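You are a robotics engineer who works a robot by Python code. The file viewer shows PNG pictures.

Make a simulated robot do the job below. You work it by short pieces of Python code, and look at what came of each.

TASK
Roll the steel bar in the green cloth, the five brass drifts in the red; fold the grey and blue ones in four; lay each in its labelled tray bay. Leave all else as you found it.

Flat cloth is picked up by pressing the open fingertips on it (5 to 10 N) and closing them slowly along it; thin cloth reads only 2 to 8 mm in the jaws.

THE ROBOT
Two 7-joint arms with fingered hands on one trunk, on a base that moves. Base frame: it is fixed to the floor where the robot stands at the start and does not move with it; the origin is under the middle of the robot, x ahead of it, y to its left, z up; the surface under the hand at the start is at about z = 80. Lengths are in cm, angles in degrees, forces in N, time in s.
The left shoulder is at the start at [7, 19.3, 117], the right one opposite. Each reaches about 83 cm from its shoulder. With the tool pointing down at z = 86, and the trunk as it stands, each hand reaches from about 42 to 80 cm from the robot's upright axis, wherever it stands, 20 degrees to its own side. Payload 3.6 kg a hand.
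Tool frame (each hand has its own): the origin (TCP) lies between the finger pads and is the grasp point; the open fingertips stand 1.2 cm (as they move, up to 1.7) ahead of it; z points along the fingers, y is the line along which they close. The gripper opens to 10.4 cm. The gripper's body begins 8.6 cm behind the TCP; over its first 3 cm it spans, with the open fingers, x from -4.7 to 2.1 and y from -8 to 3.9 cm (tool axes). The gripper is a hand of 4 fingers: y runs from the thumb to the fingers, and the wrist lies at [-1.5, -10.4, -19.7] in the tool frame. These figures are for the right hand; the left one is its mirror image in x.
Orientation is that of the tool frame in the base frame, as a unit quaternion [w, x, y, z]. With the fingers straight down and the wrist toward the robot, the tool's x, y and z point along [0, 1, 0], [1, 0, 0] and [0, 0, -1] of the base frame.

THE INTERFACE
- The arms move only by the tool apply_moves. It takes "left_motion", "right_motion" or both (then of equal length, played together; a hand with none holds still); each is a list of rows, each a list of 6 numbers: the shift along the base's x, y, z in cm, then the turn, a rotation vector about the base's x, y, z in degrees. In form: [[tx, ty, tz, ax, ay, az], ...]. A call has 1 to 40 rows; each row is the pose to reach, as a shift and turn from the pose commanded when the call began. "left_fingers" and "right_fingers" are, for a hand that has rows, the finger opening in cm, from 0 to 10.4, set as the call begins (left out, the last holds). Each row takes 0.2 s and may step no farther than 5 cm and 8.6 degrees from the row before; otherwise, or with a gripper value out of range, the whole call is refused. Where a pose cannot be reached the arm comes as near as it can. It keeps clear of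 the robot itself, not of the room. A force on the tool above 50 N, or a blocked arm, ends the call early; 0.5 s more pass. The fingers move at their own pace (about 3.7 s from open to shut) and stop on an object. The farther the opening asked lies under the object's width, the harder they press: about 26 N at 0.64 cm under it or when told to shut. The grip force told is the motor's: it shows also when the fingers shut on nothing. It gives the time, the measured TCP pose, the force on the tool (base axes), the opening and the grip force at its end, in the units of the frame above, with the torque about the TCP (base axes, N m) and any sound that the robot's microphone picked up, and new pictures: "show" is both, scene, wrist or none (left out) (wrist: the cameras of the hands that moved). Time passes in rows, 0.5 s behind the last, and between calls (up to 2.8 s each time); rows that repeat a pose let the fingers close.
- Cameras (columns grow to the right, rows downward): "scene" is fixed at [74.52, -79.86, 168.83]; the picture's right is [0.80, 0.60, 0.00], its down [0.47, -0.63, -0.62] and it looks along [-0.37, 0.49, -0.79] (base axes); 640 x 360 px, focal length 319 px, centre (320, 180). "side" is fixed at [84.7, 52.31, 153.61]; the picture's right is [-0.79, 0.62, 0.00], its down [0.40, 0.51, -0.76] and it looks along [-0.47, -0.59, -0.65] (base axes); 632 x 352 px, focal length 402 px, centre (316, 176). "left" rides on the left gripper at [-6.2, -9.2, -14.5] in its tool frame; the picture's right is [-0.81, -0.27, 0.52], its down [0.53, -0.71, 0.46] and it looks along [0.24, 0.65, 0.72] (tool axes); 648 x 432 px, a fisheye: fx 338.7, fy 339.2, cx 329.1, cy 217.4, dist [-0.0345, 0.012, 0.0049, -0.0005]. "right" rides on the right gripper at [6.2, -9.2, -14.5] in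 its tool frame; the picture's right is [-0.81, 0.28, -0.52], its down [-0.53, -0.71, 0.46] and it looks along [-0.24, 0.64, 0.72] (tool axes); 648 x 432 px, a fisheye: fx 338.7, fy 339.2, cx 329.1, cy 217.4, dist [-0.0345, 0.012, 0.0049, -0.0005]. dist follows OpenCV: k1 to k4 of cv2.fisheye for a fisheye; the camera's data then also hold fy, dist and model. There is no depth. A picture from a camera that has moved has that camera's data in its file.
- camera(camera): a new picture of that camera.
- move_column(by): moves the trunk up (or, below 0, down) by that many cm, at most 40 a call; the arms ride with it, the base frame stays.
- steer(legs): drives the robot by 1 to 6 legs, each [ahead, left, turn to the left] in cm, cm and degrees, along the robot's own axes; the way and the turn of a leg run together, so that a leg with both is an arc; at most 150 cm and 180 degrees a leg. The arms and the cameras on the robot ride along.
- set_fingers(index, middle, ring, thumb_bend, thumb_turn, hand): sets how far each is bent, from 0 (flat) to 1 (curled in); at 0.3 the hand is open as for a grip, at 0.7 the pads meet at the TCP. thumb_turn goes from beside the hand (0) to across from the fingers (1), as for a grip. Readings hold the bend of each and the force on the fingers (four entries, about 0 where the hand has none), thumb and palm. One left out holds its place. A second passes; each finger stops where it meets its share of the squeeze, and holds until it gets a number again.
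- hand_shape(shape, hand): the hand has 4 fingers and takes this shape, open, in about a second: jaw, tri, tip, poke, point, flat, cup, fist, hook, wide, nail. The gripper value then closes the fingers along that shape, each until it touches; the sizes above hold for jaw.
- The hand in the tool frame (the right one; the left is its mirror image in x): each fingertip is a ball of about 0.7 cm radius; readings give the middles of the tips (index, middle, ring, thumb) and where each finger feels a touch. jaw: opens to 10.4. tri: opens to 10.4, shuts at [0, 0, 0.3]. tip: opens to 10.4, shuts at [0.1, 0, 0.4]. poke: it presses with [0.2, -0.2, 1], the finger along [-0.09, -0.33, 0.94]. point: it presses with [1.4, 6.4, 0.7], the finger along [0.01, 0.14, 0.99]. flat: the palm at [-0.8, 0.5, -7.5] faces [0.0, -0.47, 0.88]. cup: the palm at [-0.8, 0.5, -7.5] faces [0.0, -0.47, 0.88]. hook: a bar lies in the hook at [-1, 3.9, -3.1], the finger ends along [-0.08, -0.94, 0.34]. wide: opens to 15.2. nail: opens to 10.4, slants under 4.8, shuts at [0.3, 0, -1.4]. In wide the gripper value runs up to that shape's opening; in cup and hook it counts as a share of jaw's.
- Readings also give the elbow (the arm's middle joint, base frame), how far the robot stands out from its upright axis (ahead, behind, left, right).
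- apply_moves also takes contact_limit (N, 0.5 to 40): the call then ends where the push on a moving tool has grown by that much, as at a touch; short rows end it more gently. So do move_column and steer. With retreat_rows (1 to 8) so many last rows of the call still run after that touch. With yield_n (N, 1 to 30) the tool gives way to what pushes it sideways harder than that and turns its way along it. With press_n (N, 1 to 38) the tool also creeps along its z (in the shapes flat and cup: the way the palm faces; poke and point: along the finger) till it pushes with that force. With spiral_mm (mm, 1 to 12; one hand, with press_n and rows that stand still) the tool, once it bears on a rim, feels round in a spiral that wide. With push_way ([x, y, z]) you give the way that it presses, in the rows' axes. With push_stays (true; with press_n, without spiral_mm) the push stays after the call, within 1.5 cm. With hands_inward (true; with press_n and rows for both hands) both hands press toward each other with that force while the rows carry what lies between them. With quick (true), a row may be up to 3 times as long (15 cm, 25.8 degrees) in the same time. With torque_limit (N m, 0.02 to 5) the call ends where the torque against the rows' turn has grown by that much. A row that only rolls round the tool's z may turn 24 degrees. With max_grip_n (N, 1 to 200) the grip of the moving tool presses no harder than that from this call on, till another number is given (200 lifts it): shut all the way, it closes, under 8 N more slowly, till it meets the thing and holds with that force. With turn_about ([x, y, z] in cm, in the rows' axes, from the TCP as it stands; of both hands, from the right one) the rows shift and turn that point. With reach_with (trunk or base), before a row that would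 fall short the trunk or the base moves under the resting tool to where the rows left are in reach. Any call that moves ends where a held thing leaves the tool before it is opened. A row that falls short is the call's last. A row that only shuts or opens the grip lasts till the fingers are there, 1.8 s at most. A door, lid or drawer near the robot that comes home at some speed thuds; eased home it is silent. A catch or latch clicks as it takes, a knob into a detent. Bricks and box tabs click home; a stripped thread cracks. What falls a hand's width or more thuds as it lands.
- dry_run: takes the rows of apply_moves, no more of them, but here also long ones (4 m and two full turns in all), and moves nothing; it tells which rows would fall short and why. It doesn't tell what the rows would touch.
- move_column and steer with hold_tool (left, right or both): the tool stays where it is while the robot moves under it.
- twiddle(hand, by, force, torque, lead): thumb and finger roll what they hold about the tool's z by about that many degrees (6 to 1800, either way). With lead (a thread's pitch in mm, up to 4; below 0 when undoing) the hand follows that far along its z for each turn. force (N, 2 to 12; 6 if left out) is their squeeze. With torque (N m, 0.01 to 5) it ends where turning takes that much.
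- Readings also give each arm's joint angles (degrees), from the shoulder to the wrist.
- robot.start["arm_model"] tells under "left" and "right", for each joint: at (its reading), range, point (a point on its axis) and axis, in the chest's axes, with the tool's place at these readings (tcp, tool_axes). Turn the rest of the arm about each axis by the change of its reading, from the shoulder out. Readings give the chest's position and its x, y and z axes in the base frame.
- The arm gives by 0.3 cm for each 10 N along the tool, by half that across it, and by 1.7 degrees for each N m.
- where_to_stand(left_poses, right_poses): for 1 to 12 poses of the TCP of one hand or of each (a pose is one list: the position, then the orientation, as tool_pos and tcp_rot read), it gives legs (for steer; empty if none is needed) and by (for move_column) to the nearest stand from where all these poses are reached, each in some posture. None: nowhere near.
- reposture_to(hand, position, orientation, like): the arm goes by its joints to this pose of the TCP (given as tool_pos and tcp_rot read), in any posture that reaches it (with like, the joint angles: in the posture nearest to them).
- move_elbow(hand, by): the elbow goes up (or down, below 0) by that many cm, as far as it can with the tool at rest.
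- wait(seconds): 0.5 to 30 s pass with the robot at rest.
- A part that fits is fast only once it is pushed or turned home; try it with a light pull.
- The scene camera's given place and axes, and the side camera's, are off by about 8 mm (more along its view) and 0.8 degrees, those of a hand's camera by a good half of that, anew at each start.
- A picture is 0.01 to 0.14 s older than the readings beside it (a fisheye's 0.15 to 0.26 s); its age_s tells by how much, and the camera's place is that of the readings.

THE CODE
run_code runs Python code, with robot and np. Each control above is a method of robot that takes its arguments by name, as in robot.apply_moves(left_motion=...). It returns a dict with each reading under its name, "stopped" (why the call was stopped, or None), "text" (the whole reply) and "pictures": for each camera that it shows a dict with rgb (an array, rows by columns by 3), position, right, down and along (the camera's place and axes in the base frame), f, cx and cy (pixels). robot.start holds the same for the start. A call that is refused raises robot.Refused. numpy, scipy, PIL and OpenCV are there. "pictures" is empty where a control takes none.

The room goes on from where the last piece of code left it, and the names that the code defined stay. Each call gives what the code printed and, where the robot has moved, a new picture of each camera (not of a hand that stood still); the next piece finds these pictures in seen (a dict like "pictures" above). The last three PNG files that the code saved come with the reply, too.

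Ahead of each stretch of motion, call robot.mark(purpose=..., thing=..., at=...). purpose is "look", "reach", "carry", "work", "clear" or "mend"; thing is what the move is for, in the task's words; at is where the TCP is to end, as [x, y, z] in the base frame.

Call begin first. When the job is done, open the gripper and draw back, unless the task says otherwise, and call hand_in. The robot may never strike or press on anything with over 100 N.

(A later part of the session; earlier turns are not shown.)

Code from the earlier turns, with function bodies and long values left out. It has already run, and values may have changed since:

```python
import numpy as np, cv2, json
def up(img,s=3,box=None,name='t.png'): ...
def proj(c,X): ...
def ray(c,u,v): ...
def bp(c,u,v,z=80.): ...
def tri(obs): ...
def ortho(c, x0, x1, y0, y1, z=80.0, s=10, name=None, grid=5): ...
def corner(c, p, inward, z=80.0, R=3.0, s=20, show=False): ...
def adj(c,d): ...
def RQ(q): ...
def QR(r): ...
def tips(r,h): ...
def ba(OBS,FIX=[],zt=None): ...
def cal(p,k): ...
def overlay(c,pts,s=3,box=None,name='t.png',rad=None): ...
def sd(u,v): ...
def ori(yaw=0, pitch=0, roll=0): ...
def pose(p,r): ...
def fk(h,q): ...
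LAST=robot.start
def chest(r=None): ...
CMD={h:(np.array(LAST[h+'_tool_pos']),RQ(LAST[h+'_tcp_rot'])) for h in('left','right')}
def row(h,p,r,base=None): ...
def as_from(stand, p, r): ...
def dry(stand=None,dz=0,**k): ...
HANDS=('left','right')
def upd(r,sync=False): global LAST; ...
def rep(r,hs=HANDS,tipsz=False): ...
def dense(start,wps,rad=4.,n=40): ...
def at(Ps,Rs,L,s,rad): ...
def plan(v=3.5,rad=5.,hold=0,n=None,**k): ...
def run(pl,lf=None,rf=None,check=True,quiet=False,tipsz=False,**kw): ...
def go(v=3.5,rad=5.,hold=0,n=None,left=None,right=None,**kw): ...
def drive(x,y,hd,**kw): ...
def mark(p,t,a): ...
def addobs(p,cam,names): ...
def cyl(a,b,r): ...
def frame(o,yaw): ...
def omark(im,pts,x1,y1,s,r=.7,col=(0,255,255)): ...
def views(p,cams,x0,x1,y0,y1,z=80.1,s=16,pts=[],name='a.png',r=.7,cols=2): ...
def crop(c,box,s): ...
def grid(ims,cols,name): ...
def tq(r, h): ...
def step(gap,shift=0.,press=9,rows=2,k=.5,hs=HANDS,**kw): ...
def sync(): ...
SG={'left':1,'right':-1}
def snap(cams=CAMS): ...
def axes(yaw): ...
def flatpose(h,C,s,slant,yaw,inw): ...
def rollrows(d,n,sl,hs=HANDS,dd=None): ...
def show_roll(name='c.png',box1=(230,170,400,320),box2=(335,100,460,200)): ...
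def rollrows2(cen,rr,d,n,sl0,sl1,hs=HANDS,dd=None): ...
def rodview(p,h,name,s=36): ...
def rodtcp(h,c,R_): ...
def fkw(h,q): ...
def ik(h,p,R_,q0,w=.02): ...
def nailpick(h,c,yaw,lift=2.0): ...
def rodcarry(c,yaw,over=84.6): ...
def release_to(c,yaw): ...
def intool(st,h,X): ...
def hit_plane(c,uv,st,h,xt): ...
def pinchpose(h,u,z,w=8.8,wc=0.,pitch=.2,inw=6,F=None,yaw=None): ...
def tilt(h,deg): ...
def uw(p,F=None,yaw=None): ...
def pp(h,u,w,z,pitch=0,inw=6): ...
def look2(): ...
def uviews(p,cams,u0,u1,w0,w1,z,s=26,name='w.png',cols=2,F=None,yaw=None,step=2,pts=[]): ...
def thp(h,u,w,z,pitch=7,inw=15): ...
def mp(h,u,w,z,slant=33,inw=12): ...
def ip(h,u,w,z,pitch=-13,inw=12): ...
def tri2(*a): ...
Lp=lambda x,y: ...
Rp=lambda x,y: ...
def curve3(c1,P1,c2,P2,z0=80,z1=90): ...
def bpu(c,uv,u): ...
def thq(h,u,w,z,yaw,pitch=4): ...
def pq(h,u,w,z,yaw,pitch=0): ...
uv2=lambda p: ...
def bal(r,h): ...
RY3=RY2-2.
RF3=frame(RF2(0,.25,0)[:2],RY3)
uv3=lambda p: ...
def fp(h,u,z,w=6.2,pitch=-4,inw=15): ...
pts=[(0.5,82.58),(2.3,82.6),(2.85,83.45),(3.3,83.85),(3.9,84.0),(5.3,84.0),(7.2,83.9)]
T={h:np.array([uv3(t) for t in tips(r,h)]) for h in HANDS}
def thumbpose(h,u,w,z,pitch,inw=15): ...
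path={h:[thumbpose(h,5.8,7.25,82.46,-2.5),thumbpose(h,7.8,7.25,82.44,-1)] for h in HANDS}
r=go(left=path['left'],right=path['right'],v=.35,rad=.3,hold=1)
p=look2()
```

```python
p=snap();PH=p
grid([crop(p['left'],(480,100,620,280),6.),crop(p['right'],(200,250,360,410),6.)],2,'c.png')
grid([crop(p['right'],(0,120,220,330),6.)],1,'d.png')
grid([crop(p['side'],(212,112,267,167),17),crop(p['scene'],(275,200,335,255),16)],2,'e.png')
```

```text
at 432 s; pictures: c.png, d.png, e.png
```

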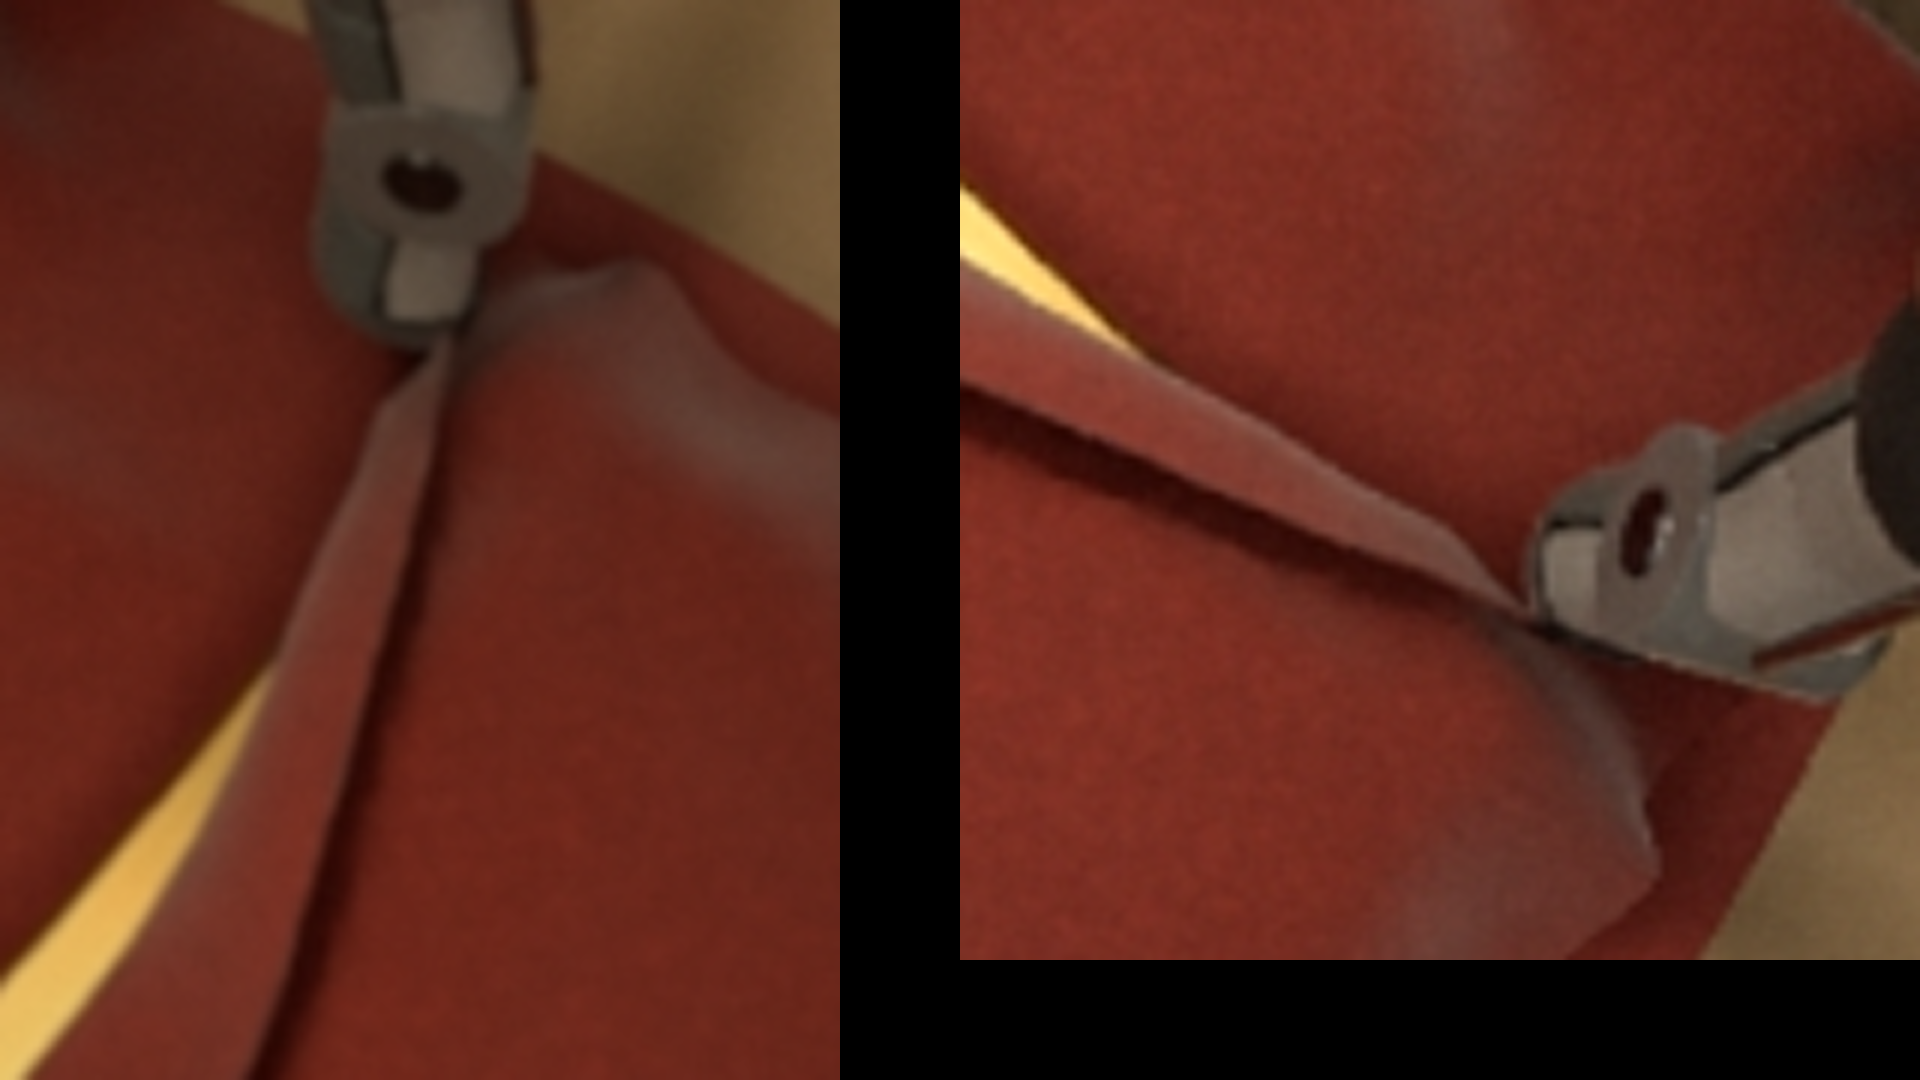

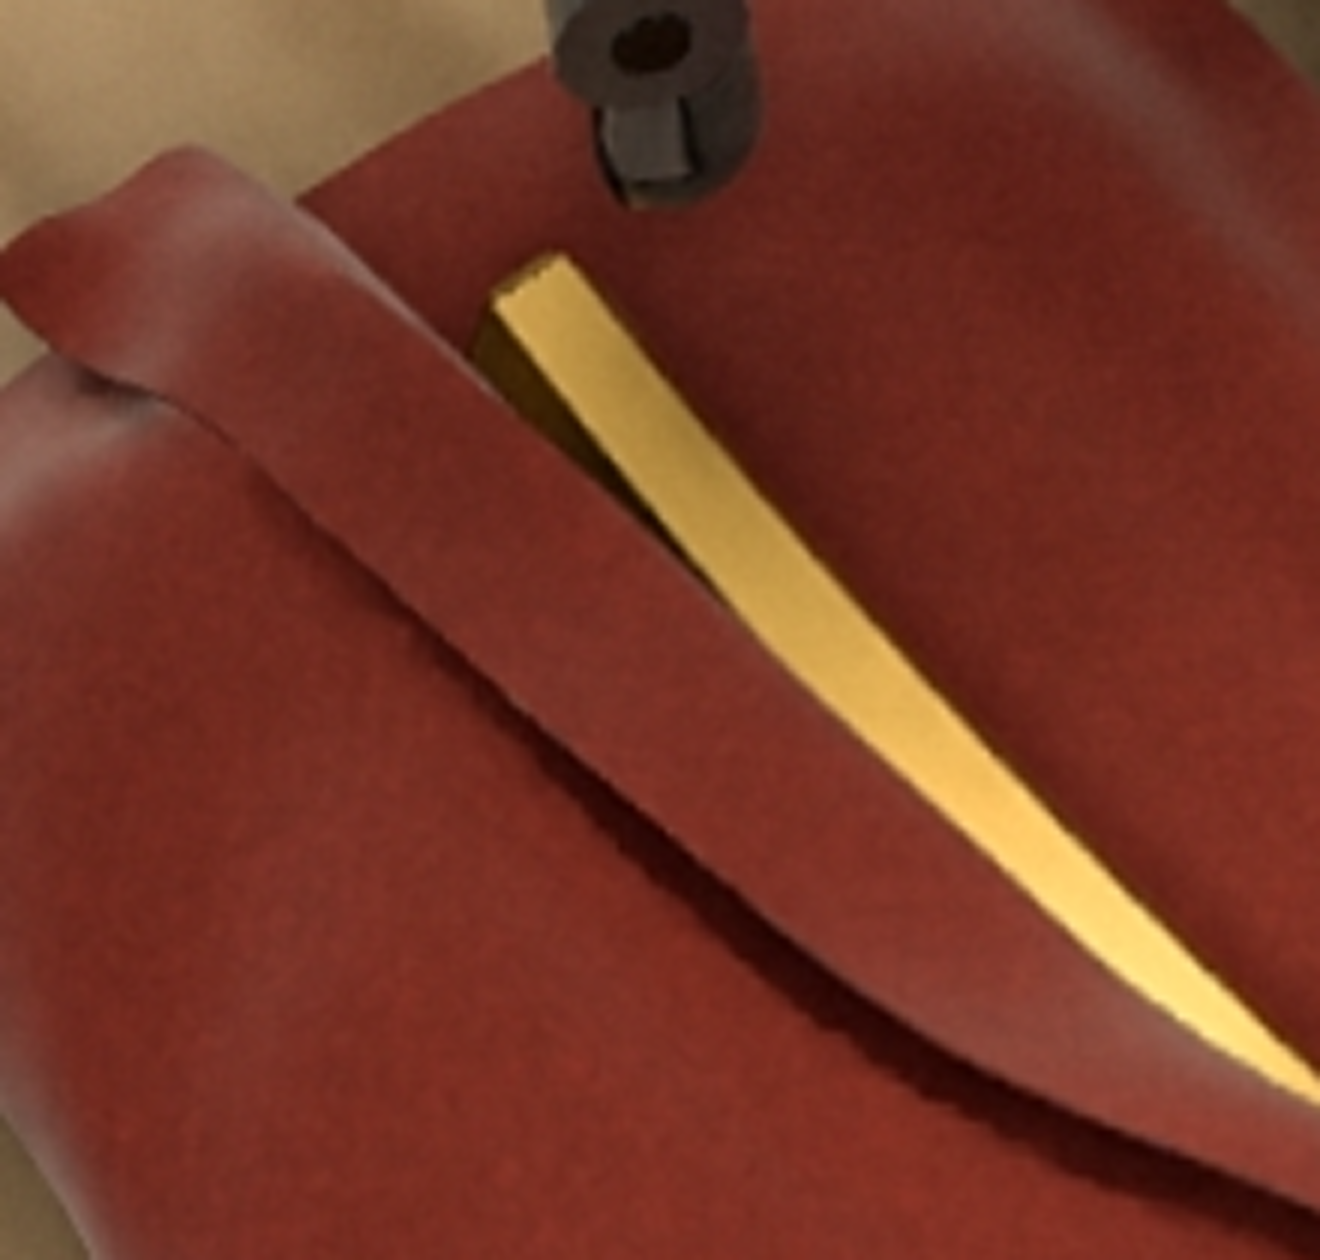

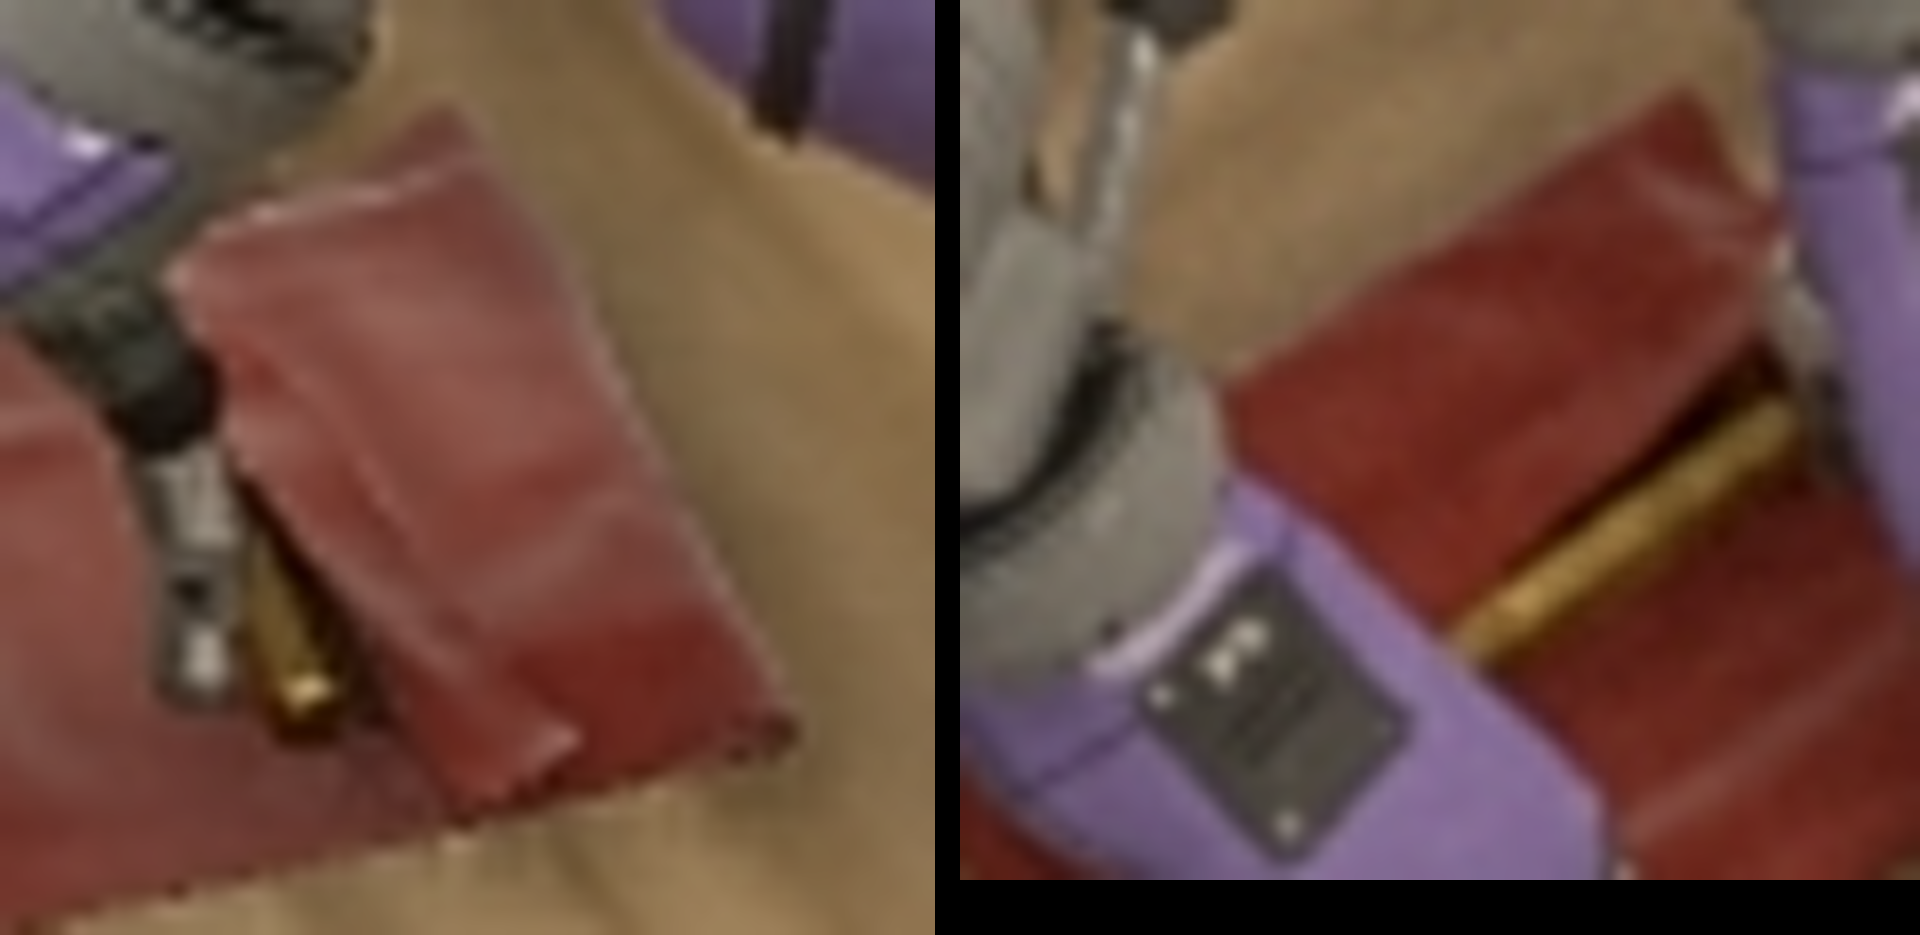

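```python
def thp3(h,u,w,z,pitch,inw=15):
    R=ori(RY3-inw*SG[h],pitch);t=np.array(LAST[h+'_fingertips'])[3]
    return RF3(u,w,z)-R.apply(t),R
pts=[(6.9,-7.6,82.5,1),(5.85,-7.1,82.46,3),(5.75,-5.2,82.44,3),(6.0,-2.5,82.44,3),(6.35,0.5,82.44,3),(6.4,4,82.44,3),(6.35,7.5,82.44,3),(6.35,10.3,82.2,3)]
pr=[thp3('right',*q) for q in pts]
pl_=[thp3('left',7.8,q[1]+15.2,min(84.5,83.2+.5*i),2) for i,q in enumerate(pts)]
mark('mend','red cloth',pr[-1][0])
r=go(left=pl_,right=pr,v=.55,rad=.5,hold=1)
for h in HANDS: print(h,[uv3(t).round(2).tolist() for t in tips(r,h)])
p=look2()
uviews(p,['right','scene'],-4,16,-14,14,81.7,s=28,F=RF3,yaw=RY3,name='w.png')
```

```text
t 440.7 stopped None base [-10.91, -38.9, -6.0] chest [-5.36, -39.46, 118.04]
  left [56.09, -22.83, 84.86] F [0.8, 0.0, 0.1] T [0.0, 0.11, -0.04] gap 6.23 grip 0.1 ff [0.0, 0.0, 0.0, 0.0, 0.0, 0.0] q [71.0, 32.3, -28.9, 76.3, 49.5, -66.4, -8.9]
  right [51.33, -35.17, 82.74] F [-0.2, 0.3, 0.2] T [-0.04, -0.01, -0.03] gap 6.34 grip 0.0 ff [0.0, 0.0, 0.0, 0.0, 0.1, 0.1] q [81.2, -2.0, -62.1, 68.7, 13.0, -74.2, 54.4]
left [[15.16, 22.96, 84.63], [15.62, 24.55, 84.65], [16.18, 26.09, 84.99], [7.77, 25.6, 84.48]]
right [[13.82, 12.97, 82.55], [14.33, 11.34, 82.57], [14.84, 9.73, 83.01], [6.32, 10.33, 82.21]]
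at 441 s; pictures: scene, right, left, side, c.png, d.png, w.png
```

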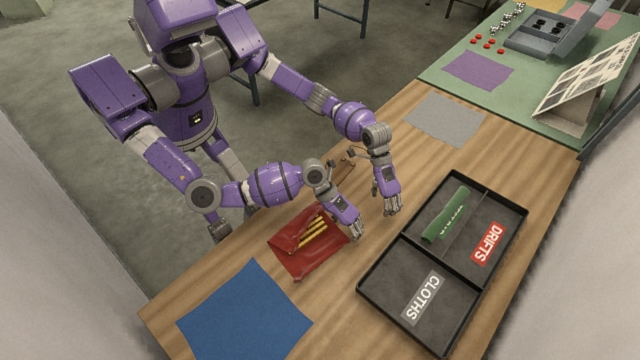

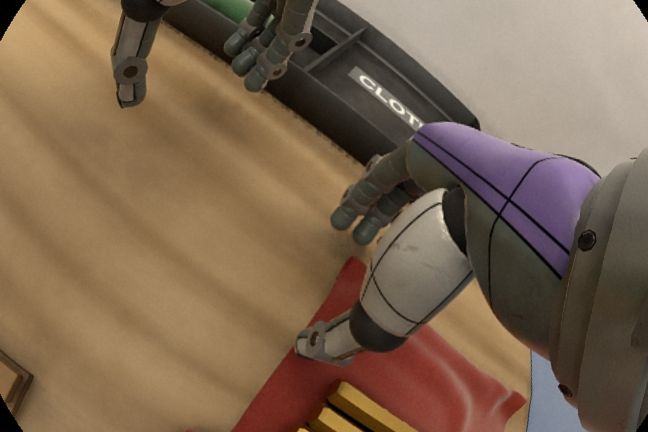

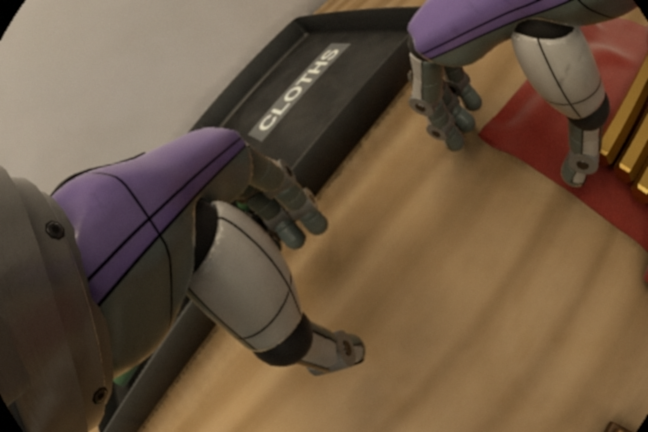

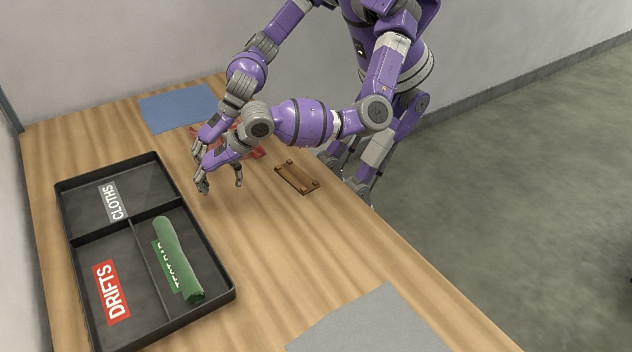

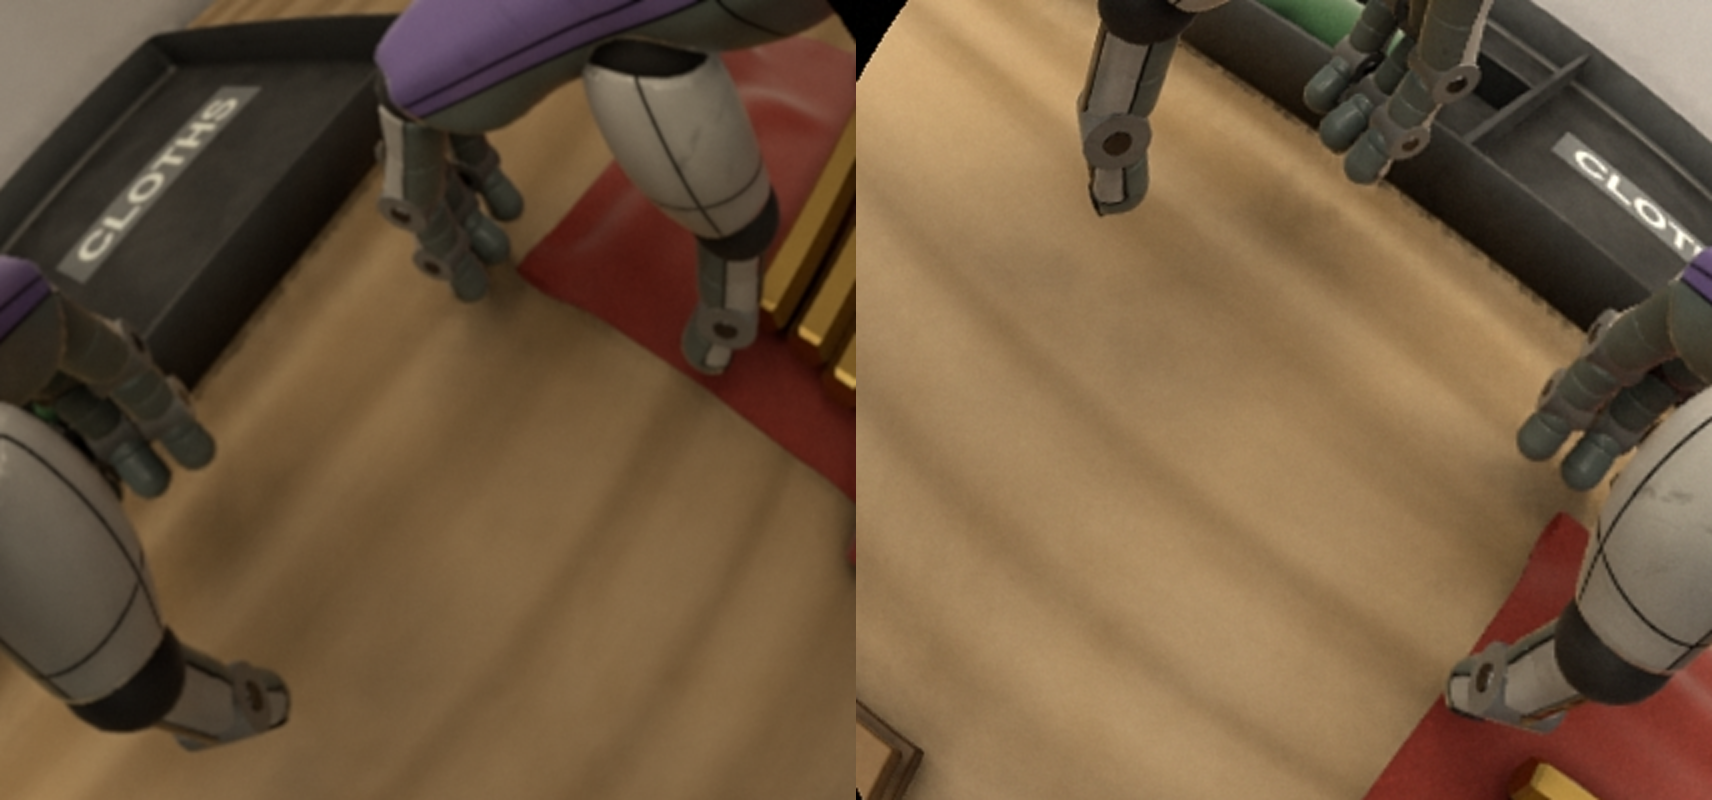

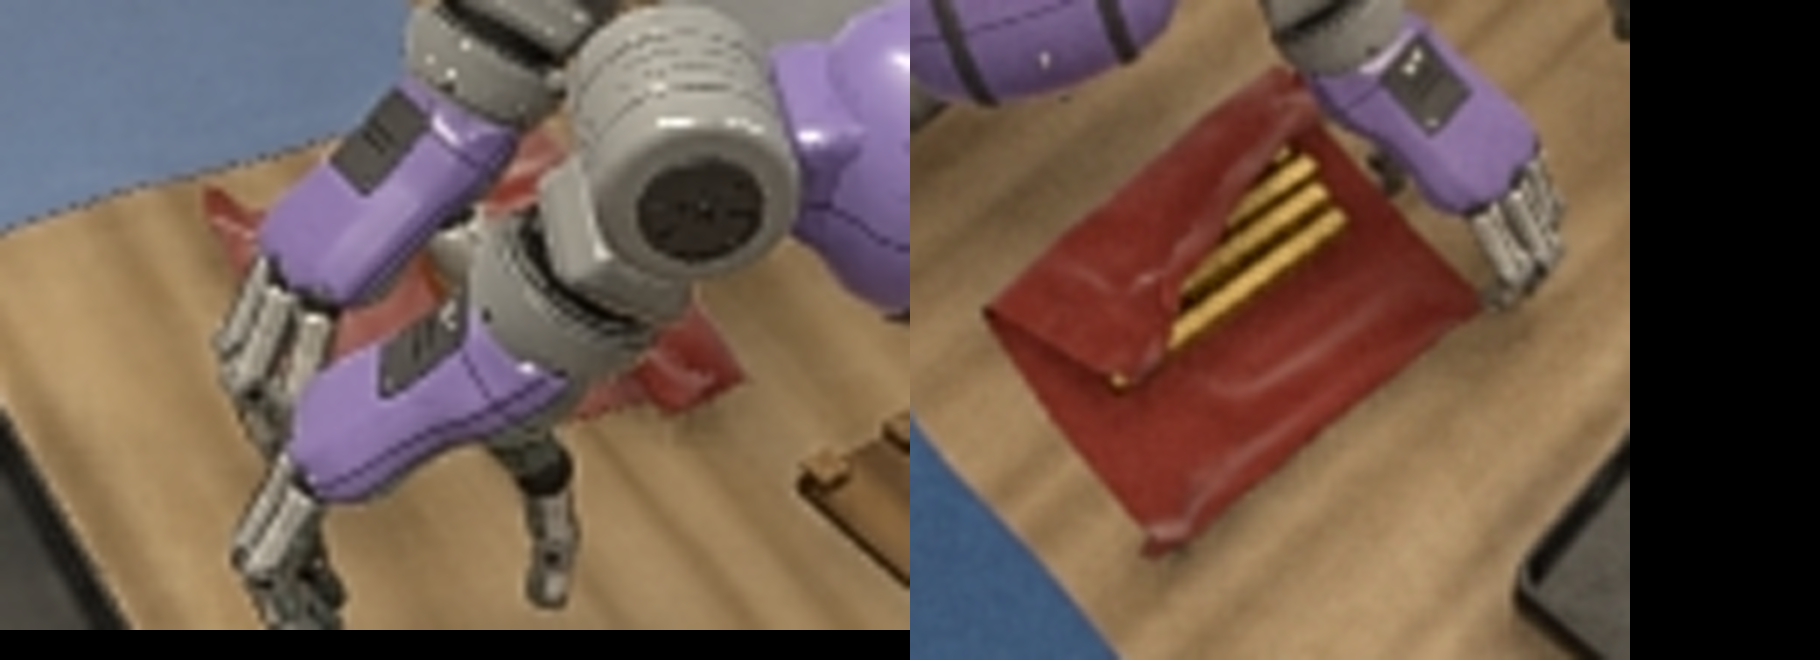

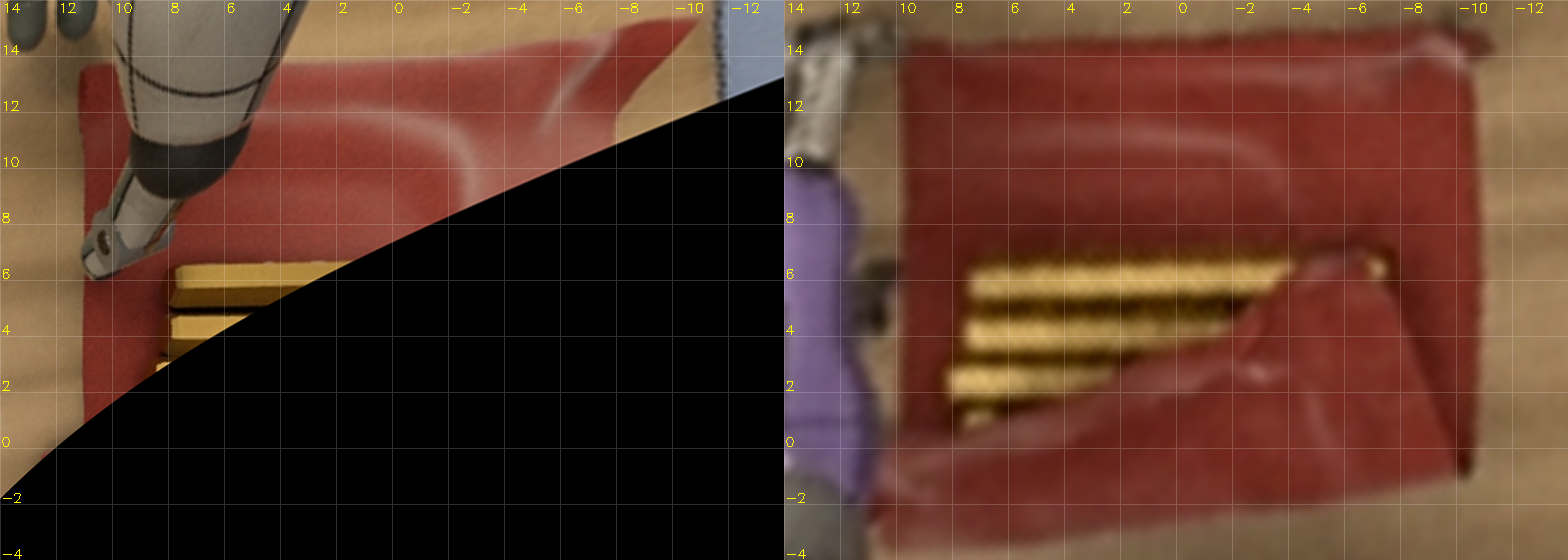

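```python
pl_=[fp('left',10,88,w=22,pitch=0,inw=12),fp('left',2.5,88.5,w=9.5,pitch=0,inw=6)]
pr=[(CMD['right'][0]+[0,0,4.5]-1.0*axes(RY3)[1],CMD['right'][1]),fp('right',5,88.5,w=7.5,pitch=0,inw=6)]
mark('mend','red cloth',pl_[-1][0])
r=go(left=pl_,right=pr,v=2.5,rad=3,hold=1,lf=4.5,rf=4.5)
p=look2();PH=p
uviews(p,['left','right'],-7,10,-14,14,81.7,s=30,F=RF3,yaw=RY3,name='w.png')
```

```text
t 443.6 stopped None base [-10.91, -38.9, -6.0] chest [-5.35, -39.46, 118.0]
  left [43.31, -34.83, 88.46] F [0.9, 0.3, 0.0] T [-0.04, 0.11, -0.04] gap 4.46 grip 0.1 ff [0.1, 0.0, 0.0, 0.0, 0.0, 0.0] q [62.9, 27.2, -35.6, 113.2, 28.1, -89.3, 28.9]
  right [41.17, -52.0, 88.52] F [-0.2, 0.4, -0.1] T [-0.05, -0.03, -0.03] gap 4.46 grip 0.0 ff [0.0, 0.0, 0.0, 0.0, 0.1, 0.2] q [71.7, 26.9, -50.6, 113.2, 20.9, -97.7, 57.3]
at 444 s; pictures: scene, right, left, side, c.png, d.png, w.png
```

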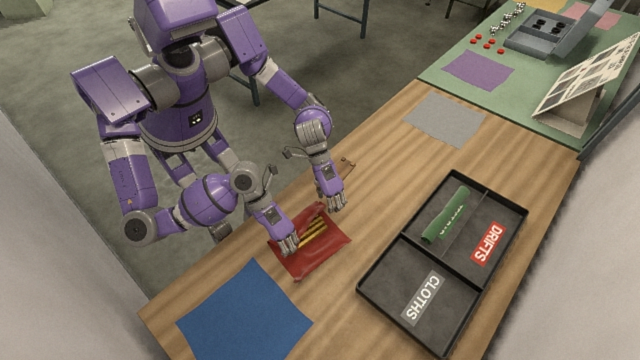

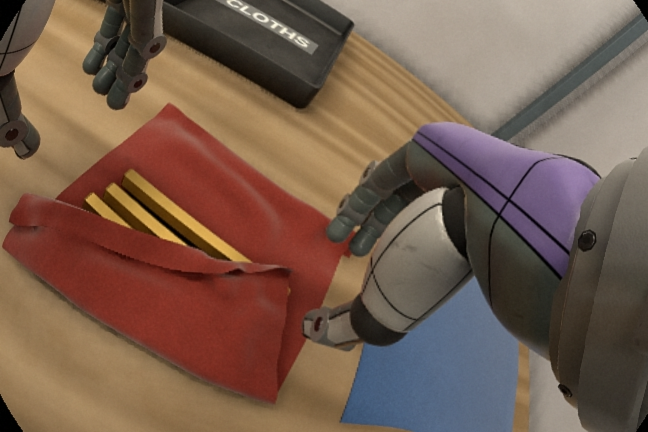

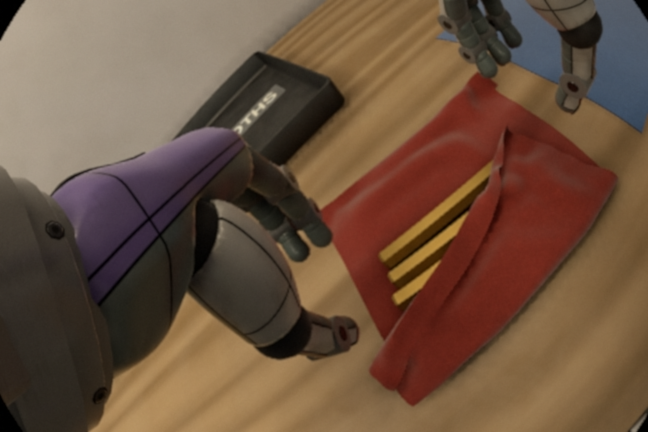

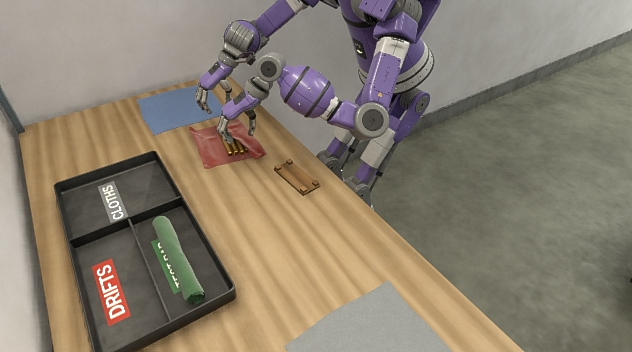

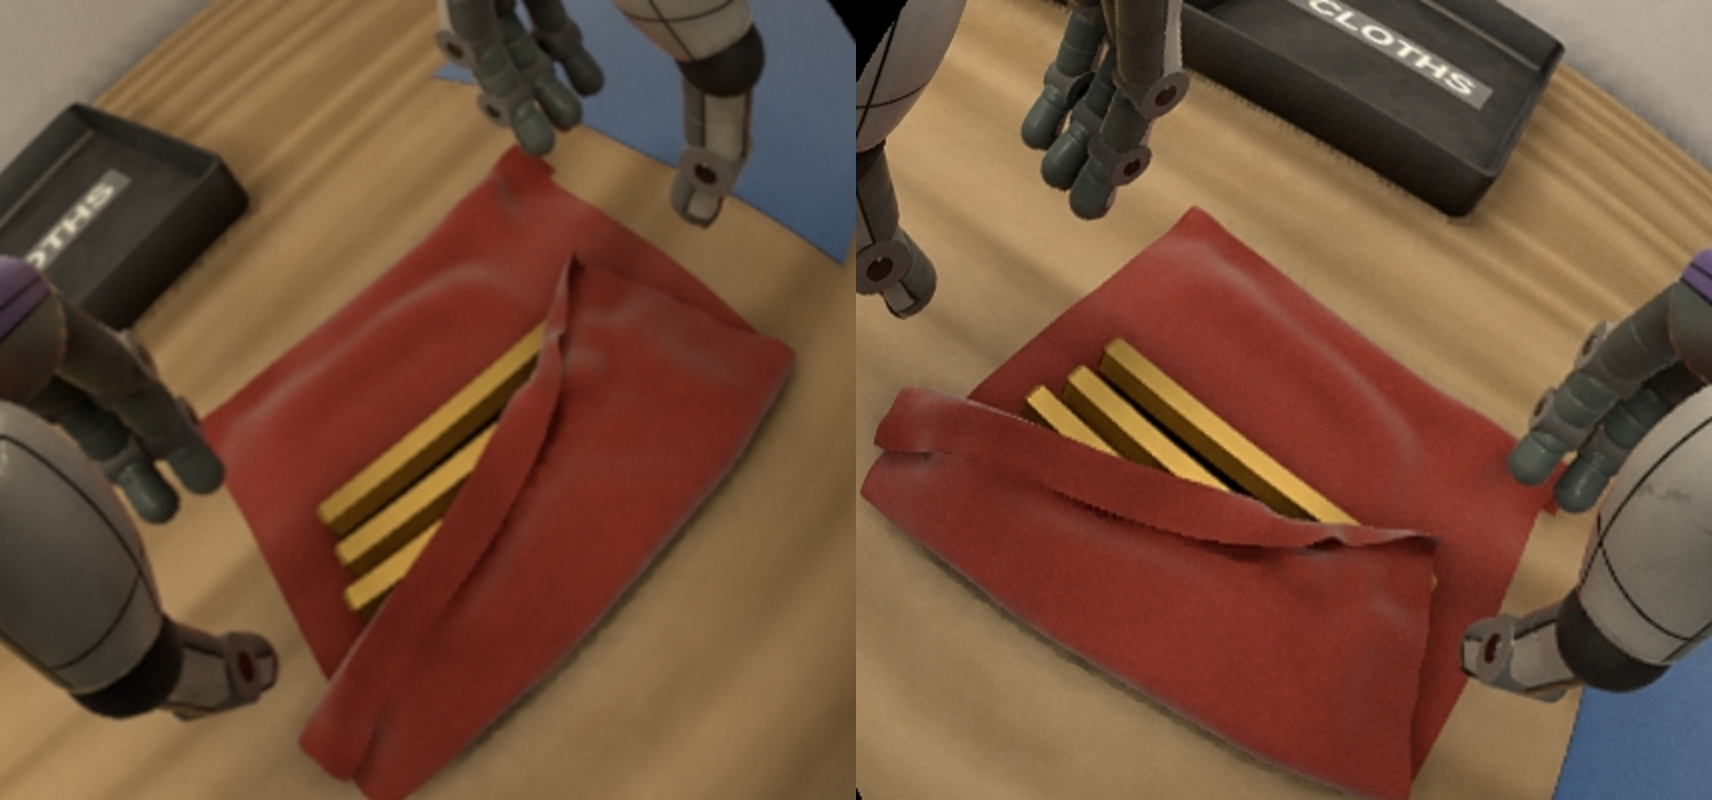

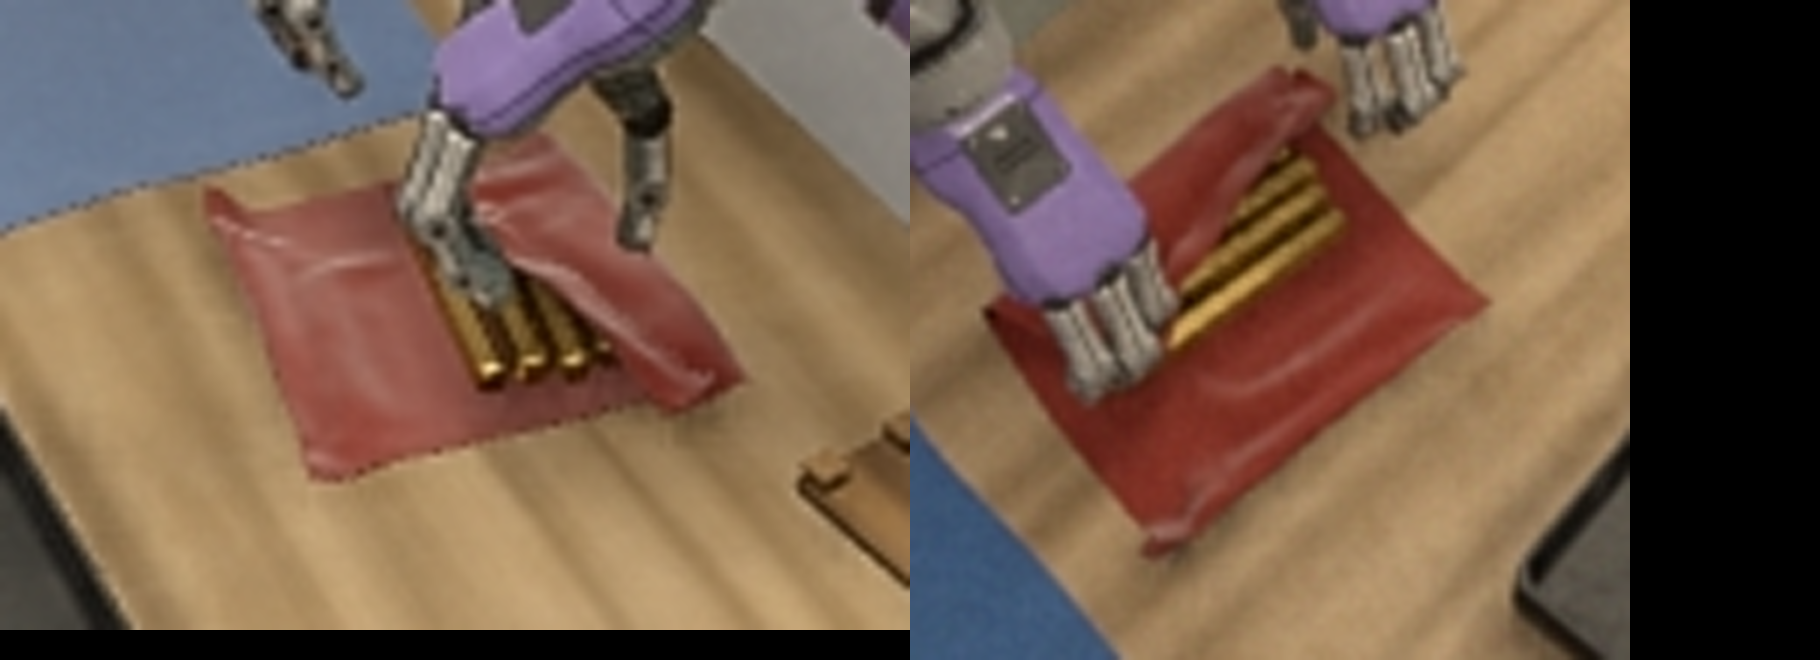

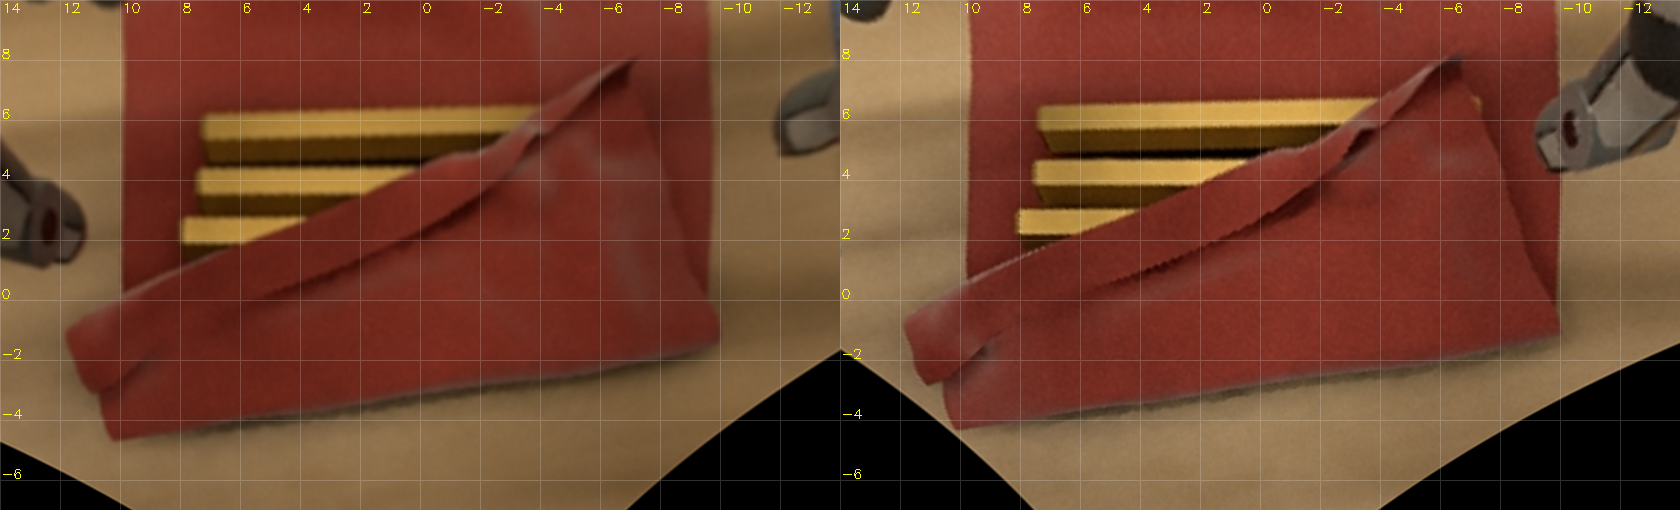

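```python
cl,cr,cs,cc=[cal(PH,k) for k in('left','right','side','scene')]
for k,obs in {'R corner':[(cl,(507.5,127.5)),(cr,(291,270))],'R kink':[(cl,(501,167)),(cr,(240,270))],
  'D left top front':[(cl,(379,254)),(cr,(131,169.5))],
  'L hem fold':[(cl,(370,372)),(cr,(24,194)),(cs,(160+672/7,100+410/7)),(cc,(255+(1335-910)/6,190+95/6))],
  'L hem corner':[(cl,(392,389)),(cr,(9,221)),(cs,(160+712/7,100+378/7)),(cc,(255+(1298-910)/6,190+72/6))],
  'L rear':[(cl,(412,405)),(cr,(2.5,247)),(cs,(160+746/7,100+378/7)),(cc,(255+(1280-910)/6,190+68/6))]}.items():
    X,e=tri2(*obs);print(k,uv3(X).round(2),e)
grid([crop(PH['left'],(460,110,560,230),8.),crop(PH['right'],(190,220,310,340),8.)],2,'c.png')
grid([crop(PH['left'],(355,300,455,420),8.),crop(PH['right'],(0,170,120,290),8.)],2,'d.png')
grid([crop(PH['side'],(215,115,275,170),16),crop(PH['scene'],(285,195,340,250),16)],2,'e.png')
```

```text
R corner [ 7.17 -6.43 82.92] [np.float64(0.17), np.float64(0.17)]
R kink [ 4.78 -3.49 83.08] [np.float64(0.15), np.float64(0.15)]
D left top front [ 6.2   7.2  81.73] [np.float64(0.13), np.float64(0.13)]
L hem fold [-0.62 12.25 80.62] [np.float64(0.26), np.float64(0.23), np.float64(0.11), np.float64(0.15)]
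L hem corner [-2.74 11.28 81.07] [np.float64(0.19), np.float64(0.16), np.float64(0.12), np.float64(0.03)]
L rear [-4.24 10.87 80.18] [np.float64(0.25), np.float64(0.06), np.float64(0.11), np.float64(0.26)]
at 444 s; pictures: c.png, d.png, e.png
```

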